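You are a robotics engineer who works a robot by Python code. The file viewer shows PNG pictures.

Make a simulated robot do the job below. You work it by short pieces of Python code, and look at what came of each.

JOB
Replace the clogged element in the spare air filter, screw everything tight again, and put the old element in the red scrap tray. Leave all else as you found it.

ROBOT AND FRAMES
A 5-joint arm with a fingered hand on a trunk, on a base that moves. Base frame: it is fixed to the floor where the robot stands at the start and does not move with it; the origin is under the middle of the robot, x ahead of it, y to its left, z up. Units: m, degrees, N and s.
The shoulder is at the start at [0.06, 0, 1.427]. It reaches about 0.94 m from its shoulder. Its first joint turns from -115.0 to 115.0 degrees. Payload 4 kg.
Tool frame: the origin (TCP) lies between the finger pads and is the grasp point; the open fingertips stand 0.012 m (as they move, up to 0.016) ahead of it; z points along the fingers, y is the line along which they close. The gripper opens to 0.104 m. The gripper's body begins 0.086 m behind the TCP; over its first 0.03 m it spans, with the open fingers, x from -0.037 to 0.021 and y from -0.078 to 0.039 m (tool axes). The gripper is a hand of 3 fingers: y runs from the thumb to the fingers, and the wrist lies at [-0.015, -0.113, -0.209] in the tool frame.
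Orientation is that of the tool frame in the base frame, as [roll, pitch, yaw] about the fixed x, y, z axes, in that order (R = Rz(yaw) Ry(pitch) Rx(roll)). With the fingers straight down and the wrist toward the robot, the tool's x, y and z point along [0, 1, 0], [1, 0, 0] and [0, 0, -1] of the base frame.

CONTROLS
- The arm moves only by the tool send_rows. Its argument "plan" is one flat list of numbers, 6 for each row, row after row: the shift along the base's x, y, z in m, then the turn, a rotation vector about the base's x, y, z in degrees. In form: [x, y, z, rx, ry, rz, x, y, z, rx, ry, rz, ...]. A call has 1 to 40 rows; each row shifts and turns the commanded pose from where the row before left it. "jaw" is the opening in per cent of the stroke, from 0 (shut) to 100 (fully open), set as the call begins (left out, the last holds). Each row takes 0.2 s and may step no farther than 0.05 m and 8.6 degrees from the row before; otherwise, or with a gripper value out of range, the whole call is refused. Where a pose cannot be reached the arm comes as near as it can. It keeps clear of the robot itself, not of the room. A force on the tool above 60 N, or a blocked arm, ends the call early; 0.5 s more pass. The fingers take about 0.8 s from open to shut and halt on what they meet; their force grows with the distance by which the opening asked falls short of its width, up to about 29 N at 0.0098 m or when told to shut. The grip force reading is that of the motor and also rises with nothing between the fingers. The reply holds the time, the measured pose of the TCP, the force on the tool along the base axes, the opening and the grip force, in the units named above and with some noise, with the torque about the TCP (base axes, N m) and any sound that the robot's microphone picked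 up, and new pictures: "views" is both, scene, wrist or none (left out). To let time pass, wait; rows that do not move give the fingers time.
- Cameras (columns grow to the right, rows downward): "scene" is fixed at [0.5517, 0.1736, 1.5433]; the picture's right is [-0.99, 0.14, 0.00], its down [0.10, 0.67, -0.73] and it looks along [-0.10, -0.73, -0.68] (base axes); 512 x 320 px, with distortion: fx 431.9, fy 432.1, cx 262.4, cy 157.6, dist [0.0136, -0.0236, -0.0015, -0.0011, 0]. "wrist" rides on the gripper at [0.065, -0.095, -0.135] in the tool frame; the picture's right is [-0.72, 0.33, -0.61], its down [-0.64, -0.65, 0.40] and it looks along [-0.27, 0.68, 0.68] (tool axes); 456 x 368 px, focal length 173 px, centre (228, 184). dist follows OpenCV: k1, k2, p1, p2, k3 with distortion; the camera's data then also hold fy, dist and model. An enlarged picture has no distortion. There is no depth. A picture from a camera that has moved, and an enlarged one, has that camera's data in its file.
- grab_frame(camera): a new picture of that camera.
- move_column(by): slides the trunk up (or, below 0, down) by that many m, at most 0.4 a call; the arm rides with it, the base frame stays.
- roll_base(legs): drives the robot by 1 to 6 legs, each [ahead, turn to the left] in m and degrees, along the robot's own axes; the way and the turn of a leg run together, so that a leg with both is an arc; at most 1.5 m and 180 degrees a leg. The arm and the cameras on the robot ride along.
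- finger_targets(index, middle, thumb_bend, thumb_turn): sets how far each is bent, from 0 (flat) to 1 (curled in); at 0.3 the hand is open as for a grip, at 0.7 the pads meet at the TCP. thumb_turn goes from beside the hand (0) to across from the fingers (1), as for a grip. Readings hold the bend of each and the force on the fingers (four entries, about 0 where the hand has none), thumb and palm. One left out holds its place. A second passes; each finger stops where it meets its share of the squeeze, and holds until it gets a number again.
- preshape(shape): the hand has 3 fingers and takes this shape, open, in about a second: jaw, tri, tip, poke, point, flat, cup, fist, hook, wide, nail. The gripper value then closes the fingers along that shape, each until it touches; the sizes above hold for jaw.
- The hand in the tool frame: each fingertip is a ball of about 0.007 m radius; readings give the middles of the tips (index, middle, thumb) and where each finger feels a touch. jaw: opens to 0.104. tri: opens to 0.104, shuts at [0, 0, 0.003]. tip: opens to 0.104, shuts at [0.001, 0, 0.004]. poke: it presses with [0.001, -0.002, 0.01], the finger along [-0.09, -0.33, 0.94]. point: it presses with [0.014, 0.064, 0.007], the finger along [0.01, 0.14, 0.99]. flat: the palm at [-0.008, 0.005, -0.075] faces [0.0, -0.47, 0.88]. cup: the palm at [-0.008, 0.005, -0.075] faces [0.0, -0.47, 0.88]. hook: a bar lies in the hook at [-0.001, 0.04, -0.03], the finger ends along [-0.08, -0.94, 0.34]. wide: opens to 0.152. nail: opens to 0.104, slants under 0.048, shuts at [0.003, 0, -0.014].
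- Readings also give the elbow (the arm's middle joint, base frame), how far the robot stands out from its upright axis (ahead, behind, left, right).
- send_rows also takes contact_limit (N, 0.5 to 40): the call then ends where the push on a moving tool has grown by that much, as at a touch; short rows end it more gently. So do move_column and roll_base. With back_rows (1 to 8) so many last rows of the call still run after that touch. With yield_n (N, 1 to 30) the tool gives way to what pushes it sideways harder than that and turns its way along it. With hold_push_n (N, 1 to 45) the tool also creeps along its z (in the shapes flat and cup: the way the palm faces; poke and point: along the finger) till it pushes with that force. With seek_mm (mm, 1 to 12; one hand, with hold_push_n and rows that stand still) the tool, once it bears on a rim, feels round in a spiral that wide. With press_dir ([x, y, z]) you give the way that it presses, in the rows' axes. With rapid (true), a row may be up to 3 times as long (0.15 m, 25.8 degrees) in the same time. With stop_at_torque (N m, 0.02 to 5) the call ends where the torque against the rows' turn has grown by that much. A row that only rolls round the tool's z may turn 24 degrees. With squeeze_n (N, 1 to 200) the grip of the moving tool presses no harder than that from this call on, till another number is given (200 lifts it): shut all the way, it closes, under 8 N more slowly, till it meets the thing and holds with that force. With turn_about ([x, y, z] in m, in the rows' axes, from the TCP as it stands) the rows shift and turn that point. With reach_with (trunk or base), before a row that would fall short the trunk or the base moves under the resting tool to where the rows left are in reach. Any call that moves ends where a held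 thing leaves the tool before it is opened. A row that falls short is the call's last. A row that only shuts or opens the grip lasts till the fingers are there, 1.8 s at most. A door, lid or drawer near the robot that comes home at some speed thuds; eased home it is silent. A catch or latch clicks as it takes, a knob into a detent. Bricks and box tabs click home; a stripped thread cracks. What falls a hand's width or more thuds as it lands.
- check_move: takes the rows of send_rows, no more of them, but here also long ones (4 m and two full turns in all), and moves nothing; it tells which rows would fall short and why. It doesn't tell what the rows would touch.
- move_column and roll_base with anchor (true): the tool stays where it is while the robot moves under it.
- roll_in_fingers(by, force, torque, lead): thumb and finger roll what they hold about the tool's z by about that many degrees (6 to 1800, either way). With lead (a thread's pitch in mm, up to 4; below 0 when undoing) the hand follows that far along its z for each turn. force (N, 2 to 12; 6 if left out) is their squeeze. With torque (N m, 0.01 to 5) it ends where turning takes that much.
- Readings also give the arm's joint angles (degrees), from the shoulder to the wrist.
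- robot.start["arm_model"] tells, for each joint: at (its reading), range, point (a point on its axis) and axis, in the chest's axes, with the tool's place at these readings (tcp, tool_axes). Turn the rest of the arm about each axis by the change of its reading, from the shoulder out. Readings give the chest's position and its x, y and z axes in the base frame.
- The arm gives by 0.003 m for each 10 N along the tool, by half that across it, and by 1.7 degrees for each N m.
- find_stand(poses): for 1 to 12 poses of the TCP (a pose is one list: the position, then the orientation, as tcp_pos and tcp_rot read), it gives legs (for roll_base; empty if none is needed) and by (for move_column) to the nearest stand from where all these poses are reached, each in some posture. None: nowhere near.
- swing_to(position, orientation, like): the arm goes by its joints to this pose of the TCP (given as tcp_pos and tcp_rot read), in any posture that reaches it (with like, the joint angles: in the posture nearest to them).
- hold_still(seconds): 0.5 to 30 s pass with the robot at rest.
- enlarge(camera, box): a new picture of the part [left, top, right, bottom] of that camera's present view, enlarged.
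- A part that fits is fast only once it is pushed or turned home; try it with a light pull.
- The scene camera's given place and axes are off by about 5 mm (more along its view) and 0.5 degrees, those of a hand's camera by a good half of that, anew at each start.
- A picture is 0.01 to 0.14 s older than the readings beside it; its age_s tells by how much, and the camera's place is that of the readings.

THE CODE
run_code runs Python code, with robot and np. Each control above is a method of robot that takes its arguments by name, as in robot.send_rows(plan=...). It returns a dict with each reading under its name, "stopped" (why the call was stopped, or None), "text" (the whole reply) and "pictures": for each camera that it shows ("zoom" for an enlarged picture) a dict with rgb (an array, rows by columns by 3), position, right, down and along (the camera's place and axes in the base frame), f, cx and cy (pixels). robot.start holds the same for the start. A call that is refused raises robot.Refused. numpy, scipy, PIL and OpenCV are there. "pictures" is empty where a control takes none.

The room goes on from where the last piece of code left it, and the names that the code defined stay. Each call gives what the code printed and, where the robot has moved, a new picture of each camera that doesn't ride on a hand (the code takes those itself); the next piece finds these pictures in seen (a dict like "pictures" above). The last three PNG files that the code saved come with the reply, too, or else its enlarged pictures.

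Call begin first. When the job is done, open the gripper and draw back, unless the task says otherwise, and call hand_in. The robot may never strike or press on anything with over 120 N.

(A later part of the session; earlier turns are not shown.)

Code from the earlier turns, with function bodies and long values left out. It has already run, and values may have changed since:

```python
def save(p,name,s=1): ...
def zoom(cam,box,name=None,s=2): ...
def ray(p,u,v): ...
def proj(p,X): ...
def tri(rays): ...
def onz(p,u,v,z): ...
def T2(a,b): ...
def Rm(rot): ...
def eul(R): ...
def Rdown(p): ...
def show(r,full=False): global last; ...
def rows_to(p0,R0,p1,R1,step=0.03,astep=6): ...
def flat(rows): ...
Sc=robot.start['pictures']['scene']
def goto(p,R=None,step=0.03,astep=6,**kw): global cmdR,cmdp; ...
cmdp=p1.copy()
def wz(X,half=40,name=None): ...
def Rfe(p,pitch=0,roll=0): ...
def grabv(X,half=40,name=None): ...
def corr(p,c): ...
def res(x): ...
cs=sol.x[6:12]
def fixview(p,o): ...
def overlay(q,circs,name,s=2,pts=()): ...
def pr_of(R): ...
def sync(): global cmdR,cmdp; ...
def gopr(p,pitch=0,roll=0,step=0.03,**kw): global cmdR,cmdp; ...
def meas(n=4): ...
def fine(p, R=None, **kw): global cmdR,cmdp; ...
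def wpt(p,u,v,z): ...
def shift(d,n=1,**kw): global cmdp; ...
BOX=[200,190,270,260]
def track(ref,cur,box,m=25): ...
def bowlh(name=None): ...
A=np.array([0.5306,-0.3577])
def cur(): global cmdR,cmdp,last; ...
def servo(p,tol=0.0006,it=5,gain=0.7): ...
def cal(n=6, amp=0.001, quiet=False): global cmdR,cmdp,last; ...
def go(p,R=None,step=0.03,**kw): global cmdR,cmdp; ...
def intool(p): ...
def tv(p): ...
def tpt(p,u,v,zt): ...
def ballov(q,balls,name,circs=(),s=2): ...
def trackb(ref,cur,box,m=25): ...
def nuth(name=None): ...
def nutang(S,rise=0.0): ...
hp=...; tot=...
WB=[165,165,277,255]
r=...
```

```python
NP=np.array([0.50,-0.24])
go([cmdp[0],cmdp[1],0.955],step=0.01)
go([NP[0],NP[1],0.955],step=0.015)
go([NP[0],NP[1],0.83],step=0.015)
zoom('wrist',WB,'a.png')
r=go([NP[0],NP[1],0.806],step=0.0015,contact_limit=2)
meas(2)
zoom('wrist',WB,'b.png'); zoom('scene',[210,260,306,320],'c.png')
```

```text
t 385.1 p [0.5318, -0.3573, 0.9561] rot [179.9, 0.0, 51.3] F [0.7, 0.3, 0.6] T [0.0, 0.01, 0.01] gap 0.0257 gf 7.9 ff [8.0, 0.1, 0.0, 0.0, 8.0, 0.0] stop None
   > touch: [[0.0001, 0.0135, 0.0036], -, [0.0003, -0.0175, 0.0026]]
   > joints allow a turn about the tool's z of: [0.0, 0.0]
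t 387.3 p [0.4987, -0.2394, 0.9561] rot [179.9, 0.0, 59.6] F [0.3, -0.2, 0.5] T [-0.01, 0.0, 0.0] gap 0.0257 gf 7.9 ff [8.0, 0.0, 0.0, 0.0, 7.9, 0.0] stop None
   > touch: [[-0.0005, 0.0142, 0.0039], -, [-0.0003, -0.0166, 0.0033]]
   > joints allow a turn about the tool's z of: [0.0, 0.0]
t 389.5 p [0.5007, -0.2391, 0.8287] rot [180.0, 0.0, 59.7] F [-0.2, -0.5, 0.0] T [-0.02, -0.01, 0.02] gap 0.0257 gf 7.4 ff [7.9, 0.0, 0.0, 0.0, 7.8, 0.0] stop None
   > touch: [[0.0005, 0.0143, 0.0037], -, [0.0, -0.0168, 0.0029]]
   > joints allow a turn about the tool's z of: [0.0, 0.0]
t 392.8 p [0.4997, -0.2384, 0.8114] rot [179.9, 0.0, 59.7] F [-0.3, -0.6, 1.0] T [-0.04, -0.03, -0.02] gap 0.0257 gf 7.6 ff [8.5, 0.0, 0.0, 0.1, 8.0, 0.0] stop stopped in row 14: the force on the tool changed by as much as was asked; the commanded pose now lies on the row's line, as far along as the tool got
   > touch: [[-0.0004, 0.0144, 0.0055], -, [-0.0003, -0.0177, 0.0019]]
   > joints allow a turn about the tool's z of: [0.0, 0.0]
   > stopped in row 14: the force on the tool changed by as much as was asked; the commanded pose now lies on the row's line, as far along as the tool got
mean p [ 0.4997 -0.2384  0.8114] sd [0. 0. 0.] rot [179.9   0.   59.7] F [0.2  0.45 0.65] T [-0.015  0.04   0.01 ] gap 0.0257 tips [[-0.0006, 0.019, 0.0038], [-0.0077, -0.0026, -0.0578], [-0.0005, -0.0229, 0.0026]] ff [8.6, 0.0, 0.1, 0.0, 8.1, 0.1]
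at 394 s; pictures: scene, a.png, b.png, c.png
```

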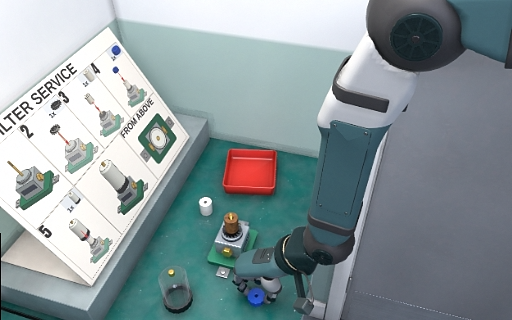

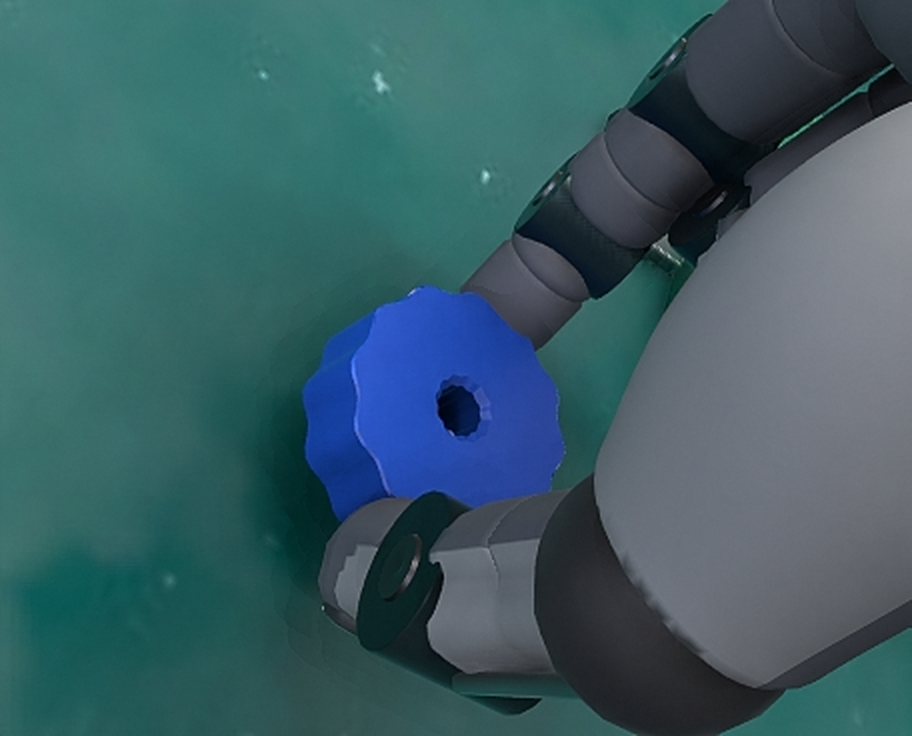

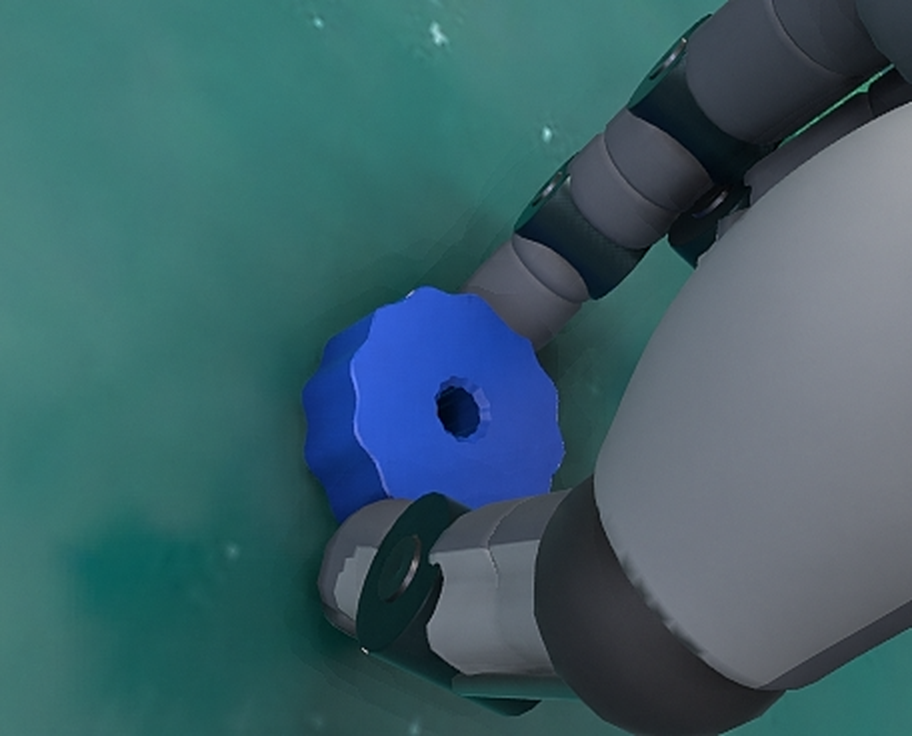

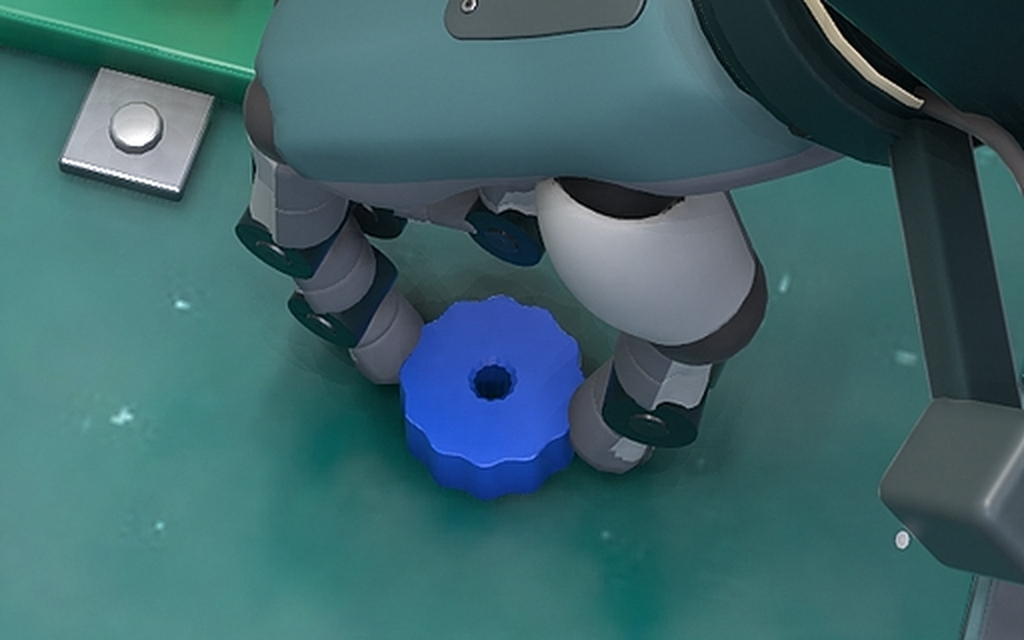

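```python
shift([0,0,0.0003],n=3,jaw=44)
cmdp[2]=0.8117
go([cmdp[0],cmdp[1],0.83],step=0.005)
go([cmdp[0],cmdp[1],0.95],step=0.02)
go([A[0],A[1],0.95],step=0.015)
go([A[0],A[1],0.93],step=0.004); cal(6)
Zs=zoom('wrist',WB,'c.png'); Sold=zoom('scene',BOX)
go([A[0],A[1],0.893],step=0.003,contact_limit=3); cal(4)
Ze0=zoom('wrist',WB,'a.png'); zoom('scene',BOX,'b.png')
```

```text
t 395.1 p [0.4997, -0.2384, 0.8113] rot [180.0, 0.0, 59.7] F [0.2, 0.3, -1.2] T [0.02, -0.01, -0.02] gap 0.0462 gf 0.0 ff [0.0, 0.0, 0.1, 0.0, 0.0, 0.0] stop None
   > joints allow a turn about the tool's z of: [0.0, 0.0]
t 396.2 p [0.5, -0.2393, 0.832] rot [179.9, 0.0, 59.7] F [0.0, 0.1, 0.3] T [0.01, -0.01, 0.0] gap 0.0462 gf 0.0 ff [0.0, 0.0, 0.0, 0.0, 0.0, 0.0] stop None
   > joints allow a turn about the tool's z of: [0.0, 0.0]
t 397.9 p [0.4988, -0.2384, 0.9524] rot [179.9, 0.0, 59.7] F [-0.2, 0.3, 0.6] T [-0.03, 0.02, -0.01] gap 0.0462 gf 0.0 ff [0.0, 0.0, 0.1, 0.0, 0.0, 0.0] stop None
   > joints allow a turn about the tool's z of: [0.0, 0.0]
t 400.2 p [0.5315, -0.3556, 0.9514] rot [179.9, -0.1, 51.4] F [-0.9, 0.3, 0.0] T [0.02, 0.02, -0.01] gap 0.0462 gf 0.2 ff [0.0, 0.0, 0.1, 0.1, 0.1, 0.0] stop None
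   > joints allow a turn about the tool's z of: [0.0, 0.0]
t 401.6 p [0.5303, -0.3564, 0.9328] rot [179.9, -0.1, 51.4] F [-0.3, -0.7, -0.3] T [-0.02, -0.01, 0.0] gap 0.0462 gf 0.1 ff [0.0, 0.0, 0.1, 0.0, 0.0, 0.0] stop None
   > joints allow a turn about the tool's z of: [0.0, 0.0]
cal [ 0.5304 -0.3567  0.9318] sd [0.0007 0.0003 0.0005] [179.9     -0.0667  51.4   ] [38.7, 76.5, 0.0, 86.9, 0.0, -20.4, -0.1]
t 408.7 p [0.5295, -0.358, 0.892] rot [179.9, 0.0, 51.4] F [0.0, 0.5, -0.4] T [-0.01, 0.03, -0.02] gap 0.0462 gf 0.1 ff [0.1, 0.1, 0.0, 0.1, 0.0, 0.0] stop None
   > joints allow a turn about the tool's z of: [0.0, 0.0]
cal [ 0.5303 -0.3577  0.8926] sd [0.0005 0.0001 0.0004] [179.9   0.   51.4] [38.7, 82.9, 0.0, 80.7, 0.0, -20.6, -0.1]
at 412 s; pictures: scene, c.png, a.png, b.png
```

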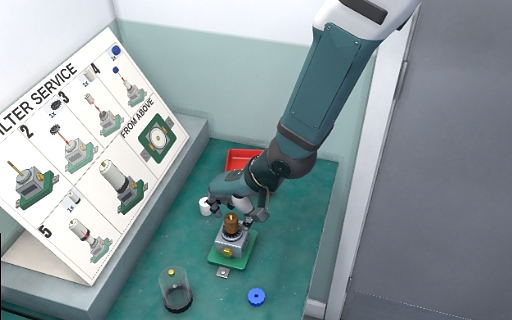

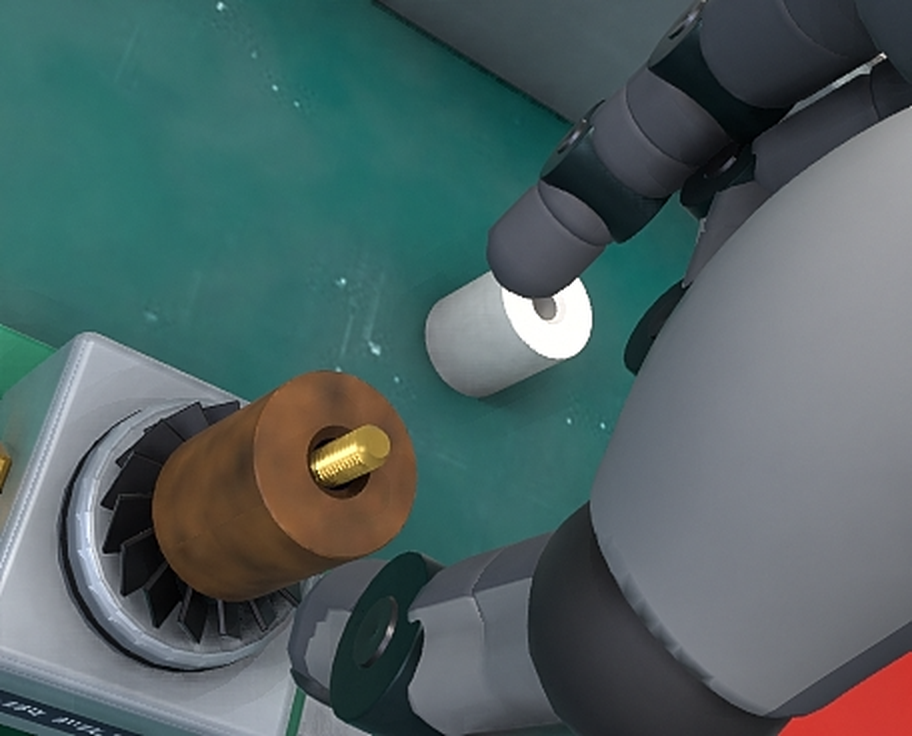

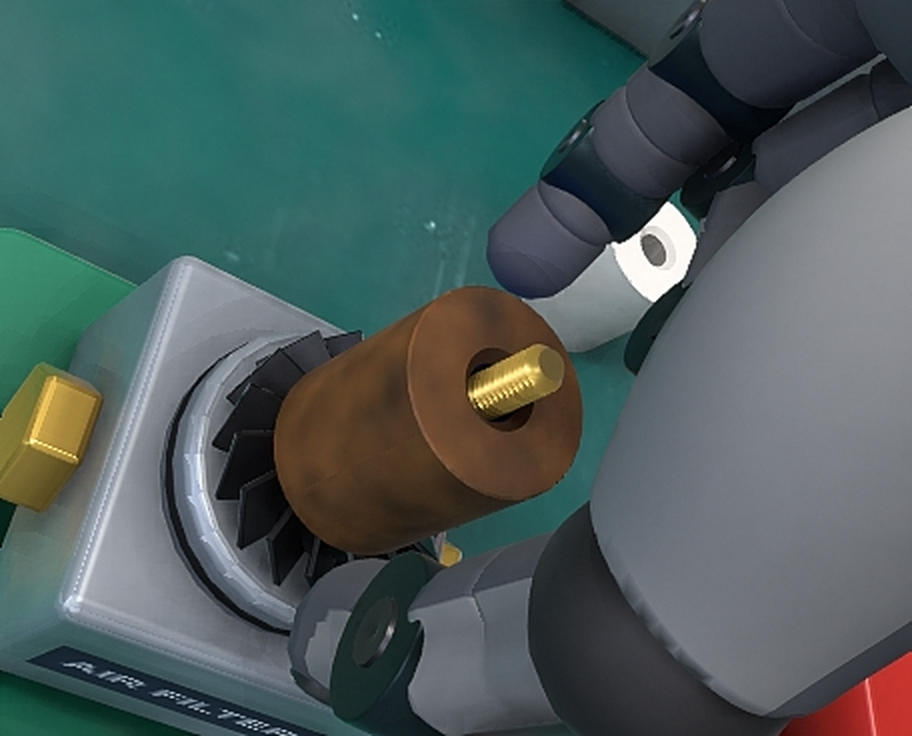

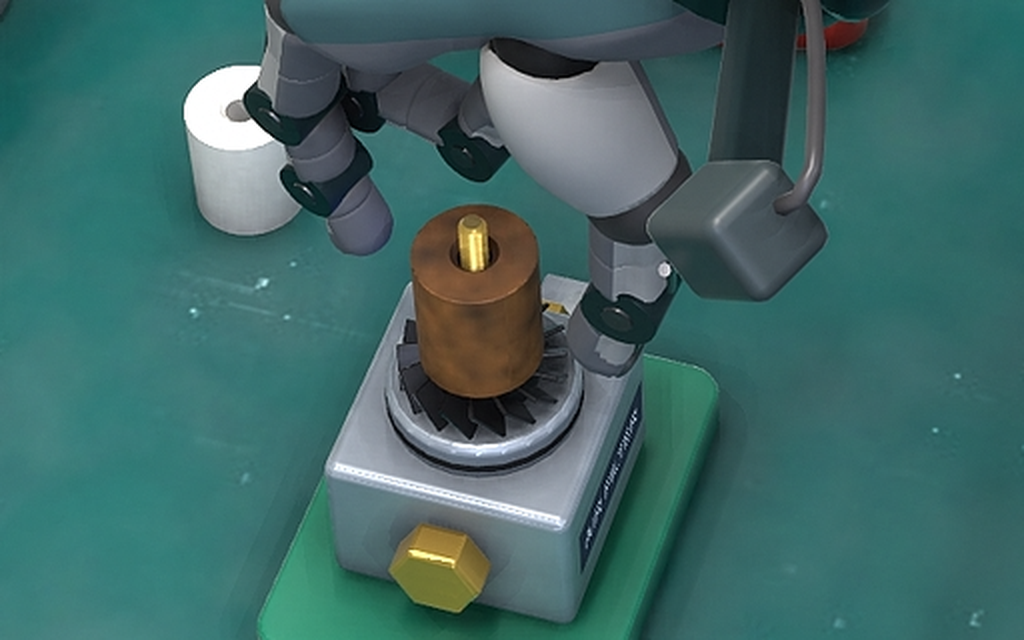

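```python
r=shift([0,0,0],n=3,jaw=0,squeeze_n=7); print(r['fingertips'])
WB2=[140,165,264,265]
Ze1=zoom('wrist',WB2,'a.png')
refs={}
for z in (0.915,0.93,0.94,0.96):
    r=go([A[0],A[1],z],step=0.003,contact_limit=4)
    if r['stopped']: break
    robot.hold_still(seconds=0.5)
    refs[z]=(zoom('wrist',WB2),zoom('scene',[195,180,275,260]))
save(refs[0.94][0],'b.png',2); save(np.hstack([refs[0.94][1]['rgb'][:,130:380],refs[0.96][1]['rgb'][:,130:380]]),'c.png',2)
```

```text
t 413.4 p [0.5314, -0.3582, 0.8926] rot [179.9, 0.0, 51.4] F [0.9, -1.9, 0.7] T [0.01, -0.03, -0.03] gap 0.0214 gf 6.9 ff [7.6, 0.0, 0.0, 0.0, 6.0, 0.0] stop None
   > mean force: [0.29, -0.57, 0.15]
   > touch: [[0.0004, 0.0111, 0.004], -, [-0.0006, -0.015, 0.0031]]
   > joints allow a turn about the tool's z of: [0.0, 0.0]
[[-0.0009, 0.0161, 0.0035], [-0.0082, -0.0028, -0.0529], [-0.0004, -0.0206, 0.0024]]
t 415.7 p [0.5309, -0.3573, 0.9155] rot [-180.0, 0.1, 51.3] F [1.9, -2.1, -0.7] T [0.0, 0.0, -0.04] gap 0.0214 gf 6.8 ff [7.5, 0.0, 0.1, 0.0, 6.1, 0.0] stop None
   > touch: [[-0.0004, 0.0106, 0.0044], -, [-0.0002, -0.0144, 0.0032]]
   > joints allow a turn about the tool's z of: [0.0, 0.0]
t 417.7 p [0.5303, -0.3575, 0.9313] rot [179.8, 0.0, 51.4] F [1.4, 0.5, 0.3] T [-0.04, -0.06, 0.01] gap 0.0214 gf 7.5 ff [7.4, 0.0, 0.0, 0.0, 6.3, 0.1] stop None
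   > touch: [[-0.0003, 0.0111, 0.0043], -, [0.0002, -0.0149, 0.0021]]
   > joints allow a turn about the tool's z of: [0.0, 0.0]
t 419.4 p [0.5306, -0.3584, 0.9402] rot [179.9, -0.1, 51.4] F [-0.5, -1.0, -0.6] T [0.0, -0.02, -0.01] gap 0.0214 gf 7.0 ff [6.8, 0.0, 0.1, 0.1, 6.8, 0.0] stop None
   > touch: [[0.0, 0.0107, 0.0038], -, [0.0, -0.0147, 0.0034]]
   > joints allow a turn about the tool's z of: [0.0, 0.0]
t 421.7 p [0.531, -0.3583, 0.9607] rot [179.9, 0.0, 51.4] F [-0.8, -0.3, 0.0] T [0.03, 0.02, 0.0] gap 0.0214 gf 7.3 ff [6.7, 0.0, 0.0, 0.0, 6.8, 0.1] stop None
   > touch: [[0.0, 0.0108, 0.0045], -, [0.0003, -0.0145, 0.0026]]
   > joints allow a turn about the tool's z of: [0.0, 0.0]
at 422 s; pictures: scene, a.png, b.png, c.png
```

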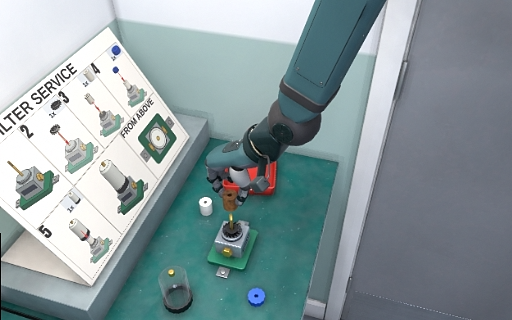

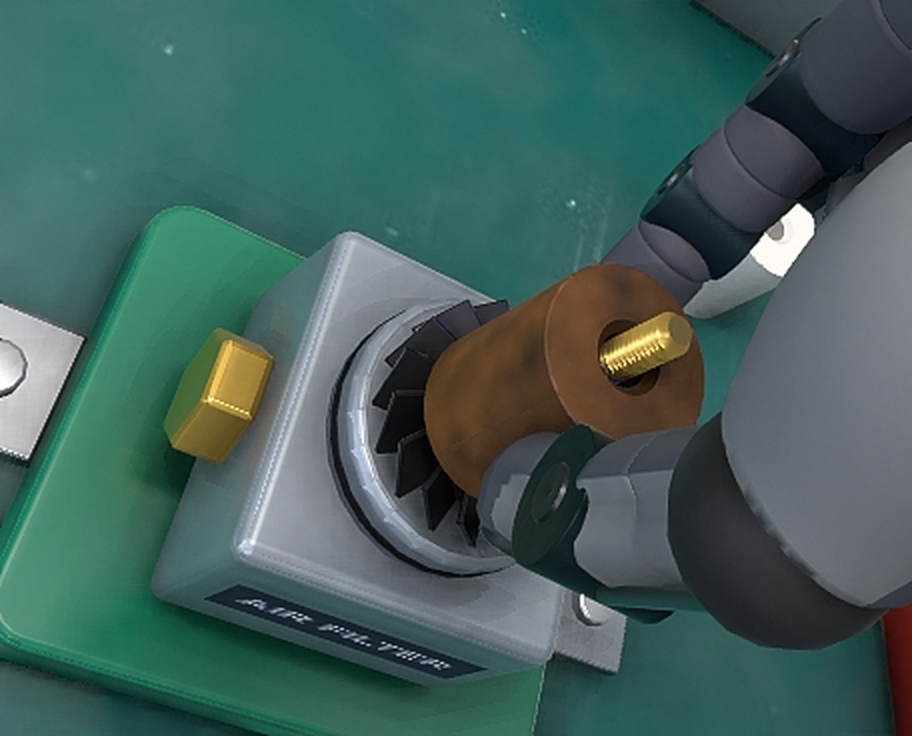

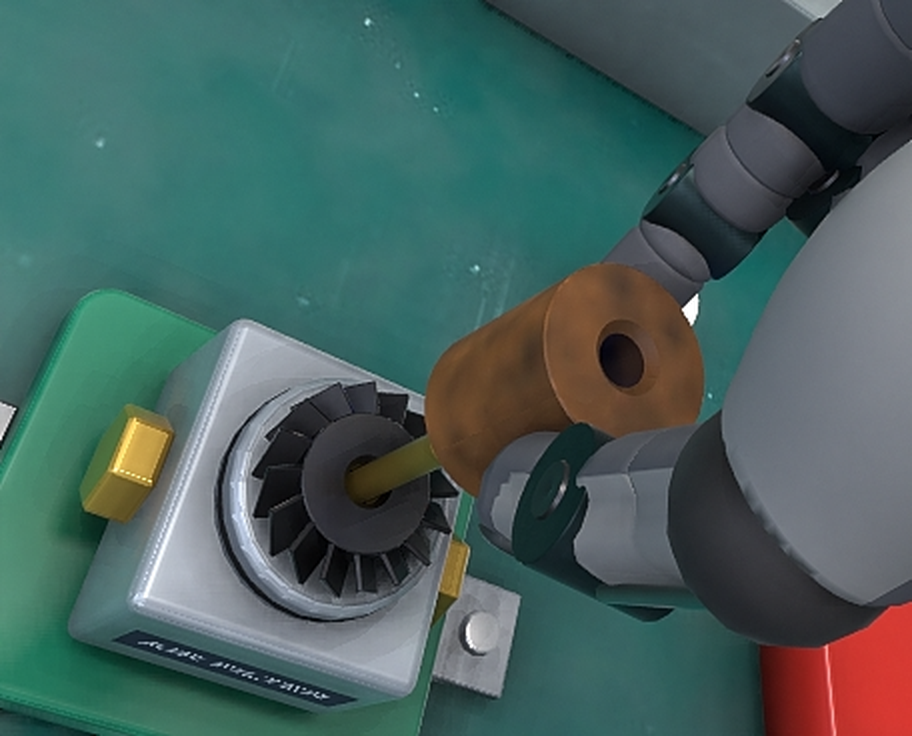

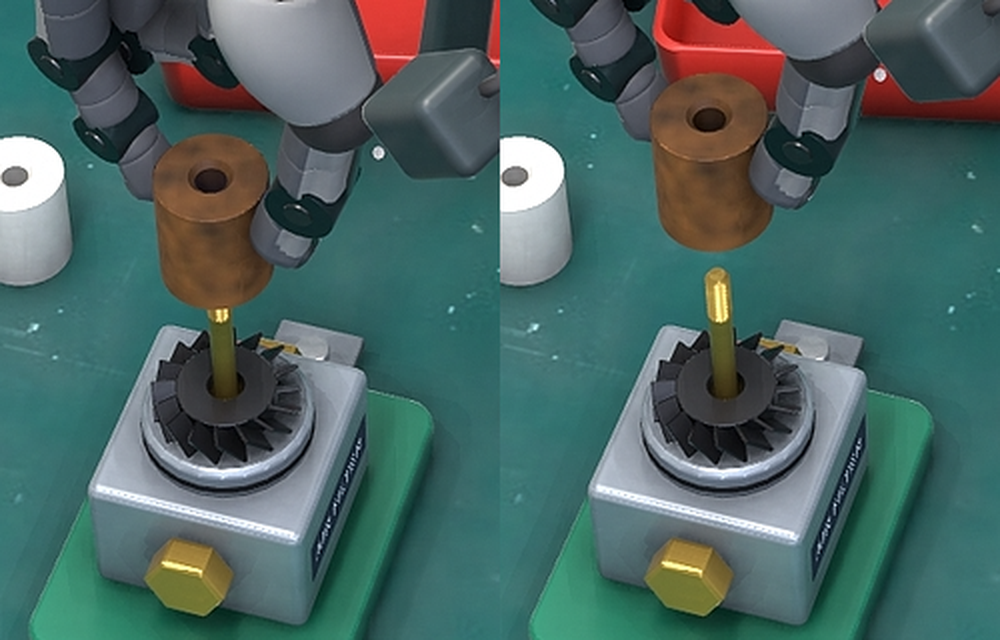

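```python
qc=corr(Sc,cs)
tc=[onz(qc,*uv,0.826) for uv in [(226,150),(277,151),(276,187),(222,186)]]; print(np.array(tc))
TP=np.mean(tc,0)[:2]+0.008*np.array([0.399,0.917]); print(TP)
go([TP[0],TP[1],0.96],step=0.015)
go([TP[0],TP[1],0.875],step=0.012,contact_limit=4)
save(robot.grab_frame(camera='wrist')['pictures']['wrist'],'a.png',2); zoom('scene',[195,120,315,210],'b.png')
```

```text
[[ 0.5238 -0.6329  0.826 ]
 [ 0.3984 -0.6122  0.826 ]
 [ 0.4204 -0.4909  0.826 ]
 [ 0.5421 -0.5105  0.826 ]]
[ 0.4744 -0.5543]
t 425.4 p [0.4733, -0.5539, 0.9589] rot [-179.9, -0.1, 35.5] F [0.0, -0.8, 0.0] T [0.0, -0.01, 0.01] gap 0.0203 gf 6.7 ff [7.3, 0.0, 0.0, 0.0, 7.3, 0.1] stop None
   > touch: [[0.0013, 0.0103, 0.004], -, [0.0004, -0.0149, 0.0026]]
   > joints allow a turn about the tool's z of: [0.0, 0.0]
t 429.2 p [0.4735, -0.5546, 0.8765] rot [-179.9, -0.1, 35.5] F [-0.1, -0.6, 0.1] T [0.02, 0.0, 0.01] gap 0.0203 gf 6.9 ff [7.1, 0.0, 0.0, 0.1, 7.2, 0.0] stop None
   > touch: [[0.001, 0.0108, 0.0037], -, [0.0009, -0.0145, 0.0034]]
   > joints allow a turn about the tool's z of: [0.0, 0.0]
at 429 s; pictures: scene, a.png, b.png
```

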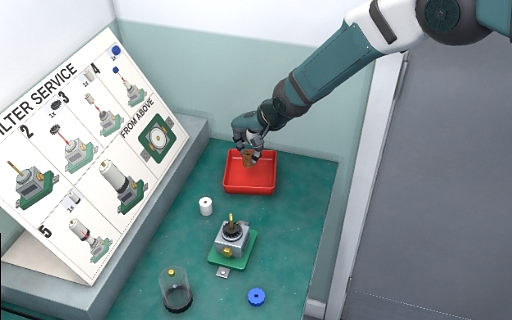

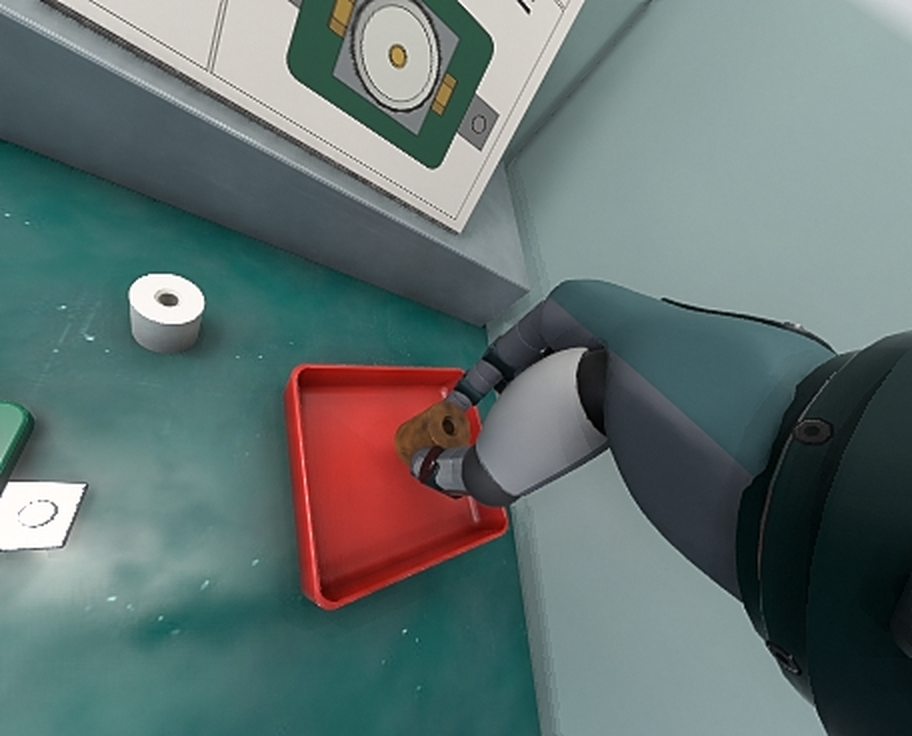

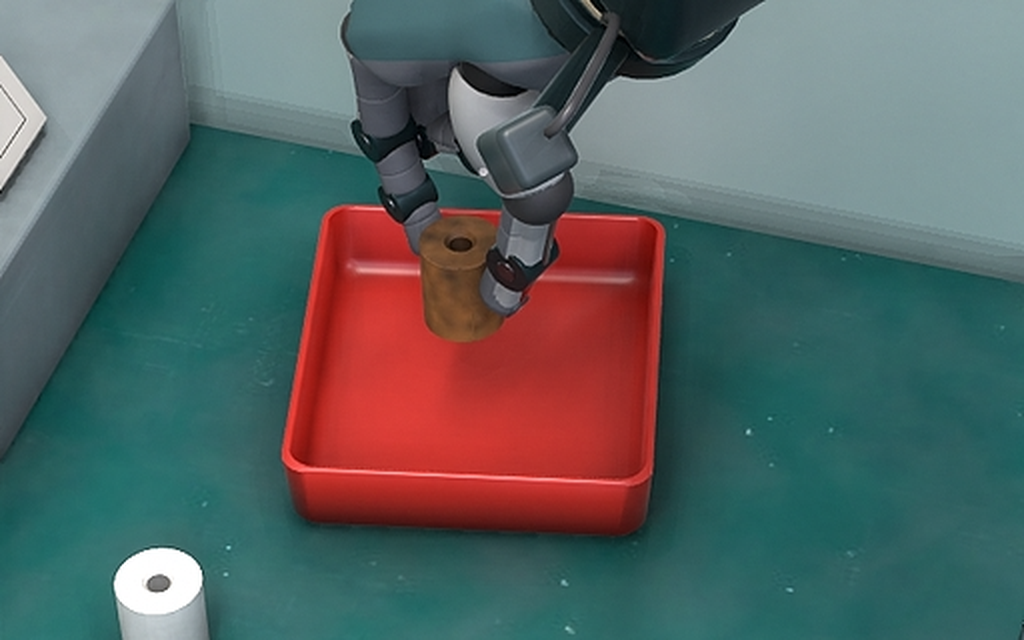

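```python
go([TP[0],TP[1],0.84],step=0.005,contact_limit=3)
r=go([TP[0],TP[1],0.818],step=0.0015,contact_limit=2); meas(2)
zoom('scene',[210,135,295,205],'b.png')
```

```text
t 431.3 p [0.4742, -0.5532, 0.8401] rot [-179.9, -0.1, 35.5] F [0.7, -0.1, -0.3] T [-0.01, 0.0, 0.0] gap 0.0204 gf 7.0 ff [7.0, 0.0, 0.0, 0.1, 6.9, 0.1] stop None
   > touch: [[0.0008, 0.011, 0.0042], -, [0.0013, -0.0146, 0.0035]]
   > joints allow a turn about the tool's z of: [0.0, 0.0]
t 433.7 p [0.4751, -0.5563, 0.8299] rot [-179.9, -0.1, 35.5] F [0.6, -0.7, 0.8] T [0.01, -0.04, 0.02] gap 0.0205 gf 7.2 ff [7.4, 0.0, 0.0, 0.1, 7.3, 0.1] stop stopped in row 9: the force on the tool changed by as much as was asked; the commanded pose now lies on the row's line, as far along as the tool got
   > touch: [[0.0002, 0.0111, 0.0037], -, [0.0002, -0.0153, 0.0037]]
   > joints allow a turn about the tool's z of: [0.0, 0.0]
   > stopped in row 9: the force on the tool changed by as much as was asked; the commanded pose now lies on the row's line, as far along as the tool got
mean p [ 0.4753 -0.5564  0.8299] sd [0. 0. 0.] rot [-179.9   -0.1   35.5] F [-0.45  0.5   1.75] T [-0.005 -0.005  0.005] gap 0.0205 tips [[0.0004, 0.0149, 0.0038], [-0.0091, -0.0017, -0.0579], [0.0001, -0.0209, 0.0031]] ff [7.3, 0.0, 0.1, 0.0, 7.4, 0.0]
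at 435 s; pictures: scene, b.png
```

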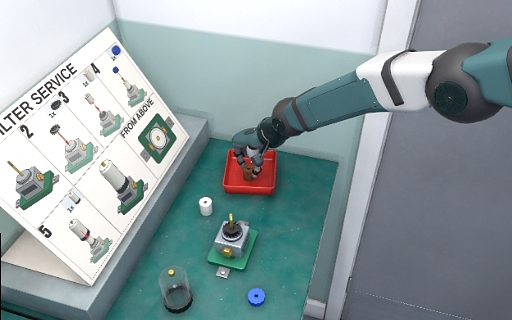

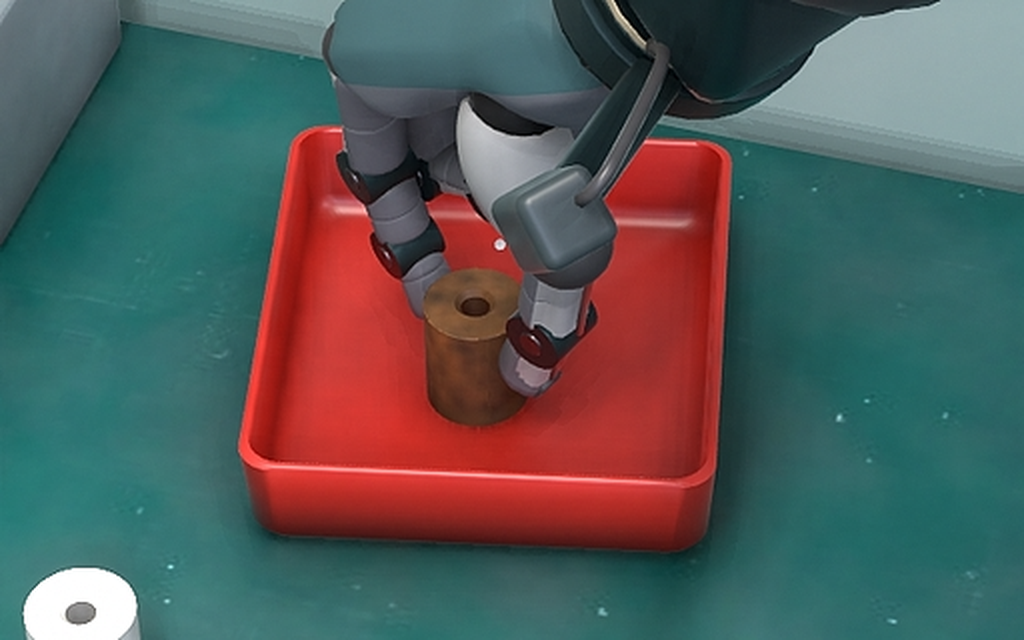

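```python
shift([0,0,0.0005],n=3,jaw=42)
go([cmdp[0],cmdp[1],0.86],step=0.006)
go([cmdp[0],cmdp[1],0.90],step=0.015)
N=np.array([0.5813,-0.4667])
go([N[0],N[1],0.90],step=0.015)
go([N[0],N[1],0.862],step=0.004,contact_limit=3); cal(6)
Zq=zoom('wrist',WB,'a.png'); zoom('scene',[160,160,260,240],'b.png')
```

```text
t 436.3 p [0.4746, -0.5545, 0.831] rot [-179.9, -0.1, 35.5] F [0.0, 0.3, -0.4] T [-0.01, 0.01, -0.01] gap 0.0428 gf 0.0 ff [0.1, 0.0, 0.1, 0.1, 0.0, 0.1] stop None
   > joints allow a turn about the tool's z of: [0.0, 0.0]
t 437.8 p [0.4737, -0.5541, 0.8602] rot [-179.9, -0.1, 35.5] F [-0.3, -0.1, -0.4] T [-0.02, -0.03, 0.01] gap 0.0428 gf 0.1 ff [0.1, 0.0, 0.0, 0.0, 0.0, 0.1] stop None
   > joints allow a turn about the tool's z of: [0.0, 0.0]
t 438.7 p [0.4731, -0.5553, 0.8997] rot [-180.0, -0.1, 35.5] F [0.0, 0.2, -0.2] T [0.02, 0.02, 0.01] gap 0.0428 gf 0.1 ff [0.0, 0.1, 0.1, 0.0, 0.0, 0.0] stop None
   > joints allow a turn about the tool's z of: [0.0, 0.0]
t 441.2 p [0.5818, -0.4672, 0.9] rot [-179.7, 0.0, 46.8] F [-0.4, 0.7, 0.5] T [0.0, 0.01, 0.01] gap 0.0428 gf 0.0 ff [0.0, 0.0, 0.0, 0.0, 0.1, 0.0] stop None
   > joints allow a turn about the tool's z of: [0.0, 0.0]
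t 443.7 p [0.5806, -0.4666, 0.8615] rot [-179.7, 0.0, 46.8] F [0.1, -0.1, 0.2] T [0.0, -0.02, -0.01] gap 0.0428 gf 0.1 ff [0.0, 0.0, 0.1, 0.1, 0.0, 0.0] stop None
   > joints allow a turn about the tool's z of: [0.0, 0.0]
cal [ 0.5808 -0.4677  0.8621] sd [0.0007 0.0008 0.0004] [-179.7   -0.1   46.8] [43.1, 104.3, 0.0, 32.9, 0.0, 6.1, 0.2]
at 448 s; pictures: scene, a.png, b.png
```

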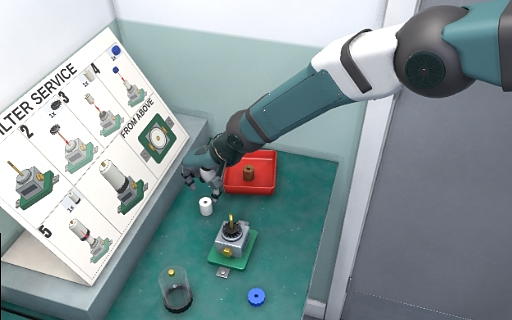

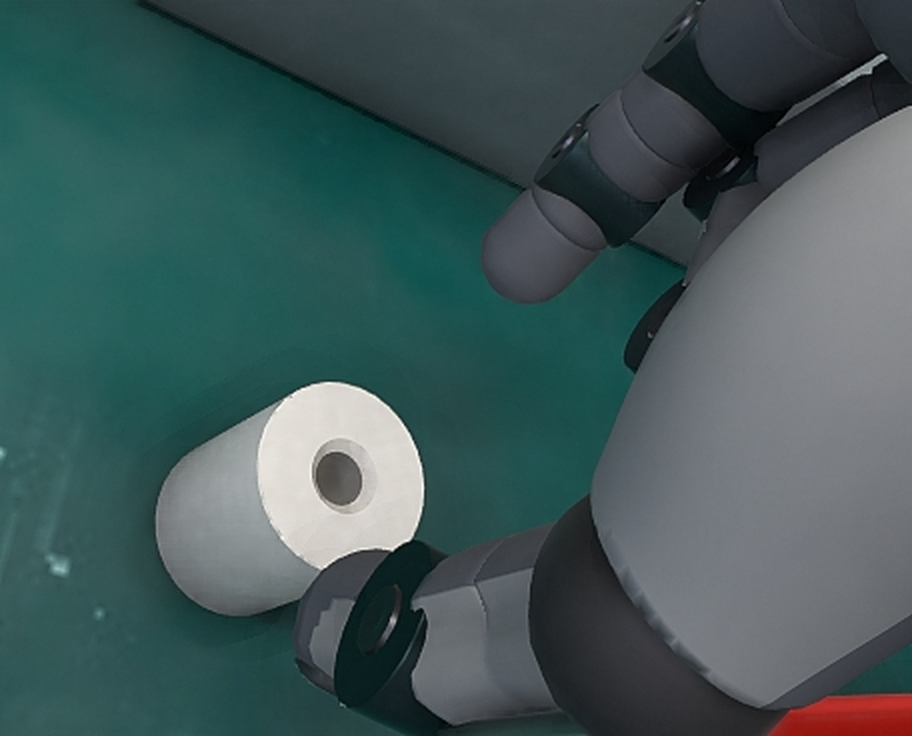

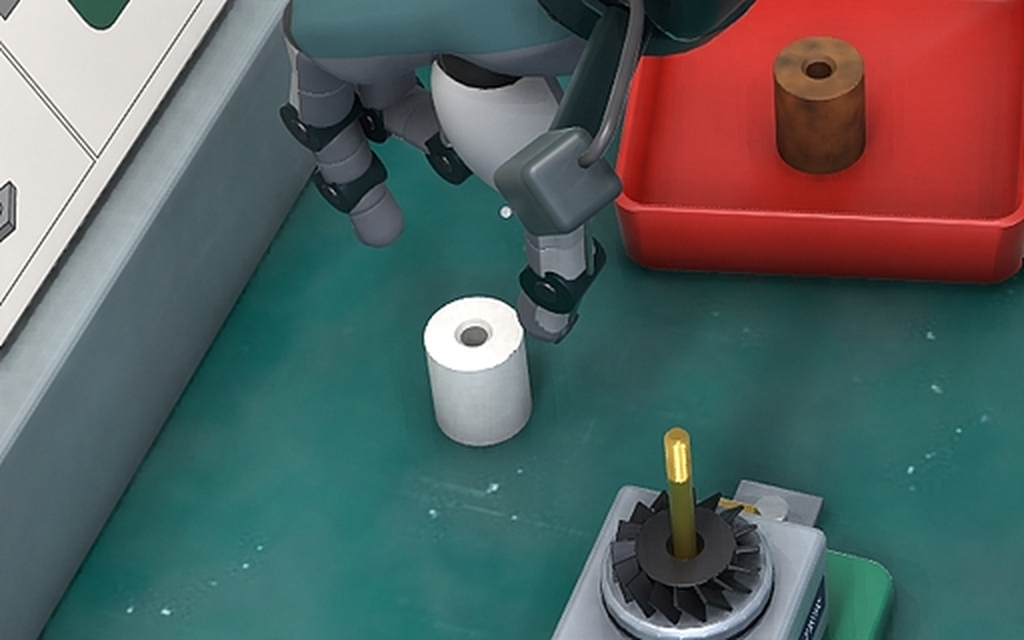

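```python
go([cmdp[0],cmdp[1],0.875],step=0.005)
r=robot.move_column(by=-0.07,anchor=True); show(r); print(r['joint angles'])
cal(6)
go([N[0],N[1],0.85],step=0.004,contact_limit=3)
go([N[0],N[1],0.8255],step=0.003,contact_limit=2); cal(4)
Zq=zoom('wrist',WB,'a.png'); zoom('scene',[160,160,260,240],'b.png')
```

```text
t 449.0 p [0.5814, -0.466, 0.8754] rot [179.9, 0.1, 47.0] F [0.0, 0.4, 0.1] T [-0.02, 0.03, 0.0] gap 0.0428 gf 0.0 ff [0.0, 0.0, 0.1, 0.1, 0.0, 0.0] stop None
   > joints allow a turn about the tool's z of: [0.0, 0.0]
t 450.8 p [0.5811, -0.4659, 0.8757] rot [-180.0, 0.1, 46.9] F [0.7, 0.5, 0.0] T [0.0, 0.01, 0.04] gap 0.0428 gf 0.1 ff [0.0, 0.0, 0.0, 0.1, 0.0, 0.0] stop None
[43.1, 85.9, 0.0, 56.8, 0.0, 0.4, 0.0]
cal [ 0.5814 -0.4668  0.8755] sd [0.0007 0.0004 0.0005] [180.    0.1  46.9] [43.1, 85.9, 0.0, 56.7, 0.0, 0.5, 0.0]
t 456.7 p [0.5807, -0.4666, 0.85] rot [-179.9, 0.1, 46.9] F [0.1, -0.4, 0.7] T [0.0, 0.03, -0.01] gap 0.0428 gf 0.0 ff [0.0, 0.0, 0.0, 0.0, 0.1, 0.0] stop None
   > joints allow a turn about the tool's z of: [0.0, 0.0]
t 458.9 p [0.581, -0.4673, 0.8264] rot [-179.9, 0.1, 46.9] F [-0.6, -1.2, 0.7] T [0.0, -0.01, 0.0] gap 0.0428 gf 0.1 ff [0.1, 0.0, 0.1, 0.0, 0.0, 0.1] stop None
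   > joints allow a turn about the tool's z of: [0.0, 0.0]
cal [ 0.5804 -0.4677  0.8254] sd [0.0006 0.0007 0.0004] [180.    0.1  46.9] [43.1, 95.6, 0.0, 45.4, 0.0, 2.0, 0.0]
at 462 s; pictures: scene, a.png, b.png
```

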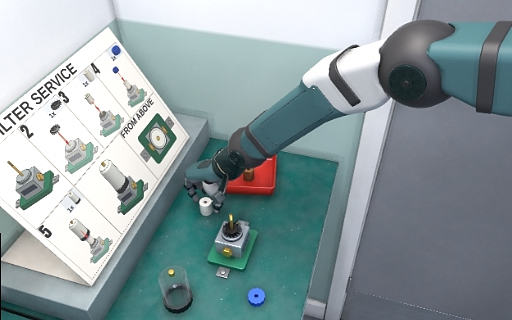

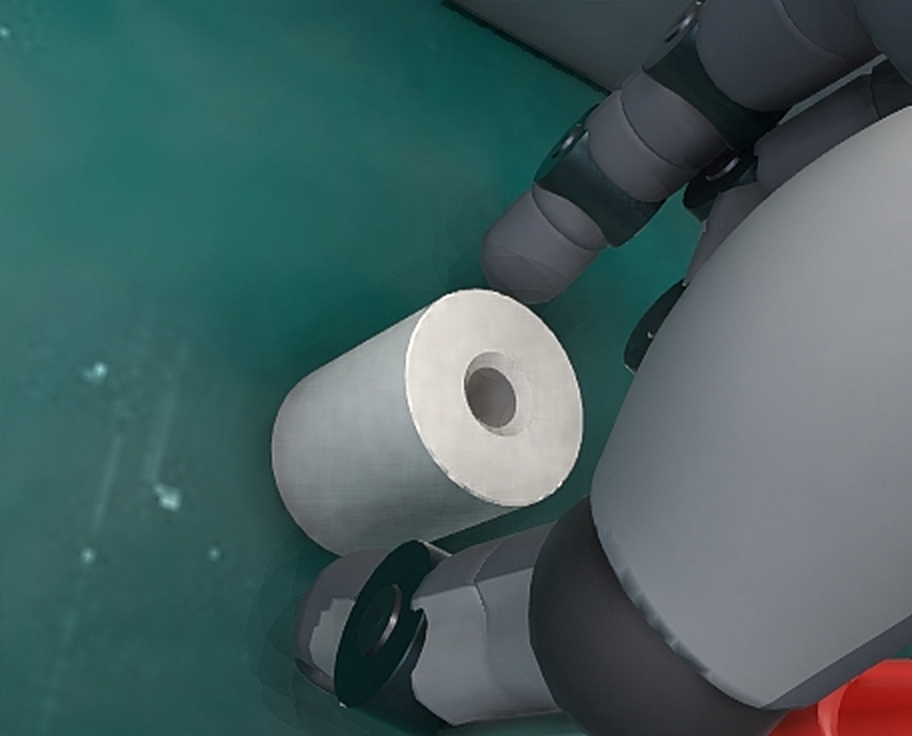

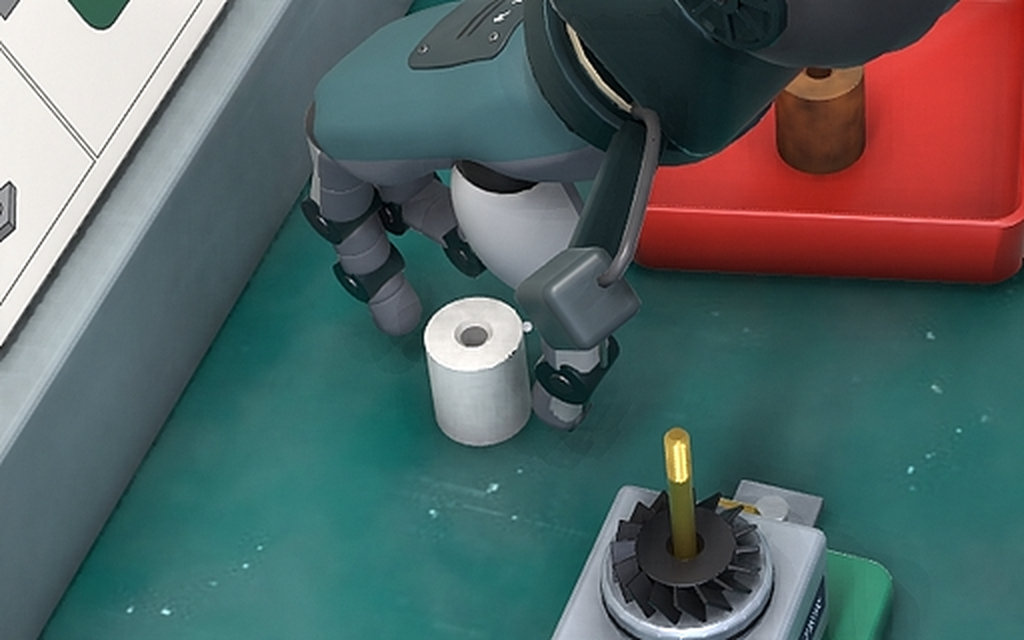

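```python
r=shift([0,0,0],n=3,jaw=0,squeeze_n=7); print(r['fingertips'])
go([cmdp[0],cmdp[1],0.84],step=0.003)
go([cmdp[0],cmdp[1],0.96],step=0.012)
go([A[0],A[1],0.96],step=0.01); cal(6)
go([A[0],A[1],0.96],step=0.004)
robot.hold_still(seconds=0.5)
Zw=zoom('wrist',WB2); Sw=zoom('scene',[195,180,275,260])
save(Zw,'a.png',2); save(refs[0.96][0],'b.png',2); save(np.hstack([refs[0.96][1]['rgb'][:,130:380],Sw['rgb'][:,130:380]]),'c.png',2)
```

```text
t 463.6 p [0.5808, -0.4673, 0.8257] rot [-180.0, 0.1, 46.9] F [-0.3, -0.2, 0.0] T [0.01, 0.02, -0.01] gap 0.0213 gf 6.9 ff [6.6, 0.2, 0.0, 0.1, 6.7, 0.1] stop None
   > mean force: [-0.1, 0.02, 0.0]
   > touch: [[-0.0005, 0.0096, 0.0037], -, [0.0015, -0.0169, 0.0032]]
   > joints allow a turn about the tool's z of: [0.0, 0.0]
[[0.0008, 0.0151, 0.0038], [-0.008, -0.0032, -0.0538], [-0.0007, -0.0226, 0.0031]]
t 465.2 p [0.583, -0.4665, 0.841] rot [-180.0, 0.1, 46.9] F [0.6, -0.1, -0.3] T [0.0, 0.01, 0.02] gap 0.0213 gf 7.3 ff [6.5, 0.0, 0.0, 0.0, 6.5, 0.1] stop None
   > touch: [[0.0003, 0.0105, 0.0037], -, [0.0009, -0.0157, 0.0034]]
   > joints allow a turn about the tool's z of: [0.0, 0.0]
t 467.5 p [0.5812, -0.4665, 0.9614] rot [-180.0, 0.1, 46.9] F [0.0, 0.6, -0.6] T [-0.02, 0.02, 0.0] gap 0.0217 gf 6.9 ff [6.5, 0.0, 0.1, 0.1, 6.5, 0.0] stop None
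   > touch: [[-0.0006, 0.0101, 0.004], -, [0.0014, -0.0166, 0.0031]]
   > joints allow a turn about the tool's z of: [0.0, 0.0]
t 470.5 p [0.5329, -0.3561, 0.9603] rot [179.7, 0.0, 51.4] F [0.3, -1.1, -0.7] T [0.0, -0.03, 0.04] gap 0.0217 gf 6.6 ff [6.5, 0.0, 0.0, 0.1, 6.3, 0.0] stop None
   > touch: [[0.0009, 0.01, 0.0037], -, [0.0015, -0.016, 0.0031]]
   > joints allow a turn about the tool's z of: [0.0, 0.0]
cal [ 0.5322 -0.3559  0.9603] sd [0.0009 0.0004 0.0005] [179.75   0.    51.4 ] [38.5, 61.4, 0.0, 97.9, 0.0, -16.5, 0.2]
t 475.2 p [0.5299, -0.356, 0.9602] rot [-179.8, 0.1, 51.5] F [-0.5, -0.6, -1.0] T [-0.01, 0.0, 0.0] gap 0.0213 gf 6.9 ff [6.8, 0.0, 0.0, 0.0, 6.9, 0.1] stop None
   > touch: [[0.0004, 0.0111, 0.0037], -, [-0.0003, -0.0147, 0.0028]]
   > joints allow a turn about the tool's z of: [0.0, 0.0]
at 476 s; pictures: scene, a.png, b.png, c.png
```

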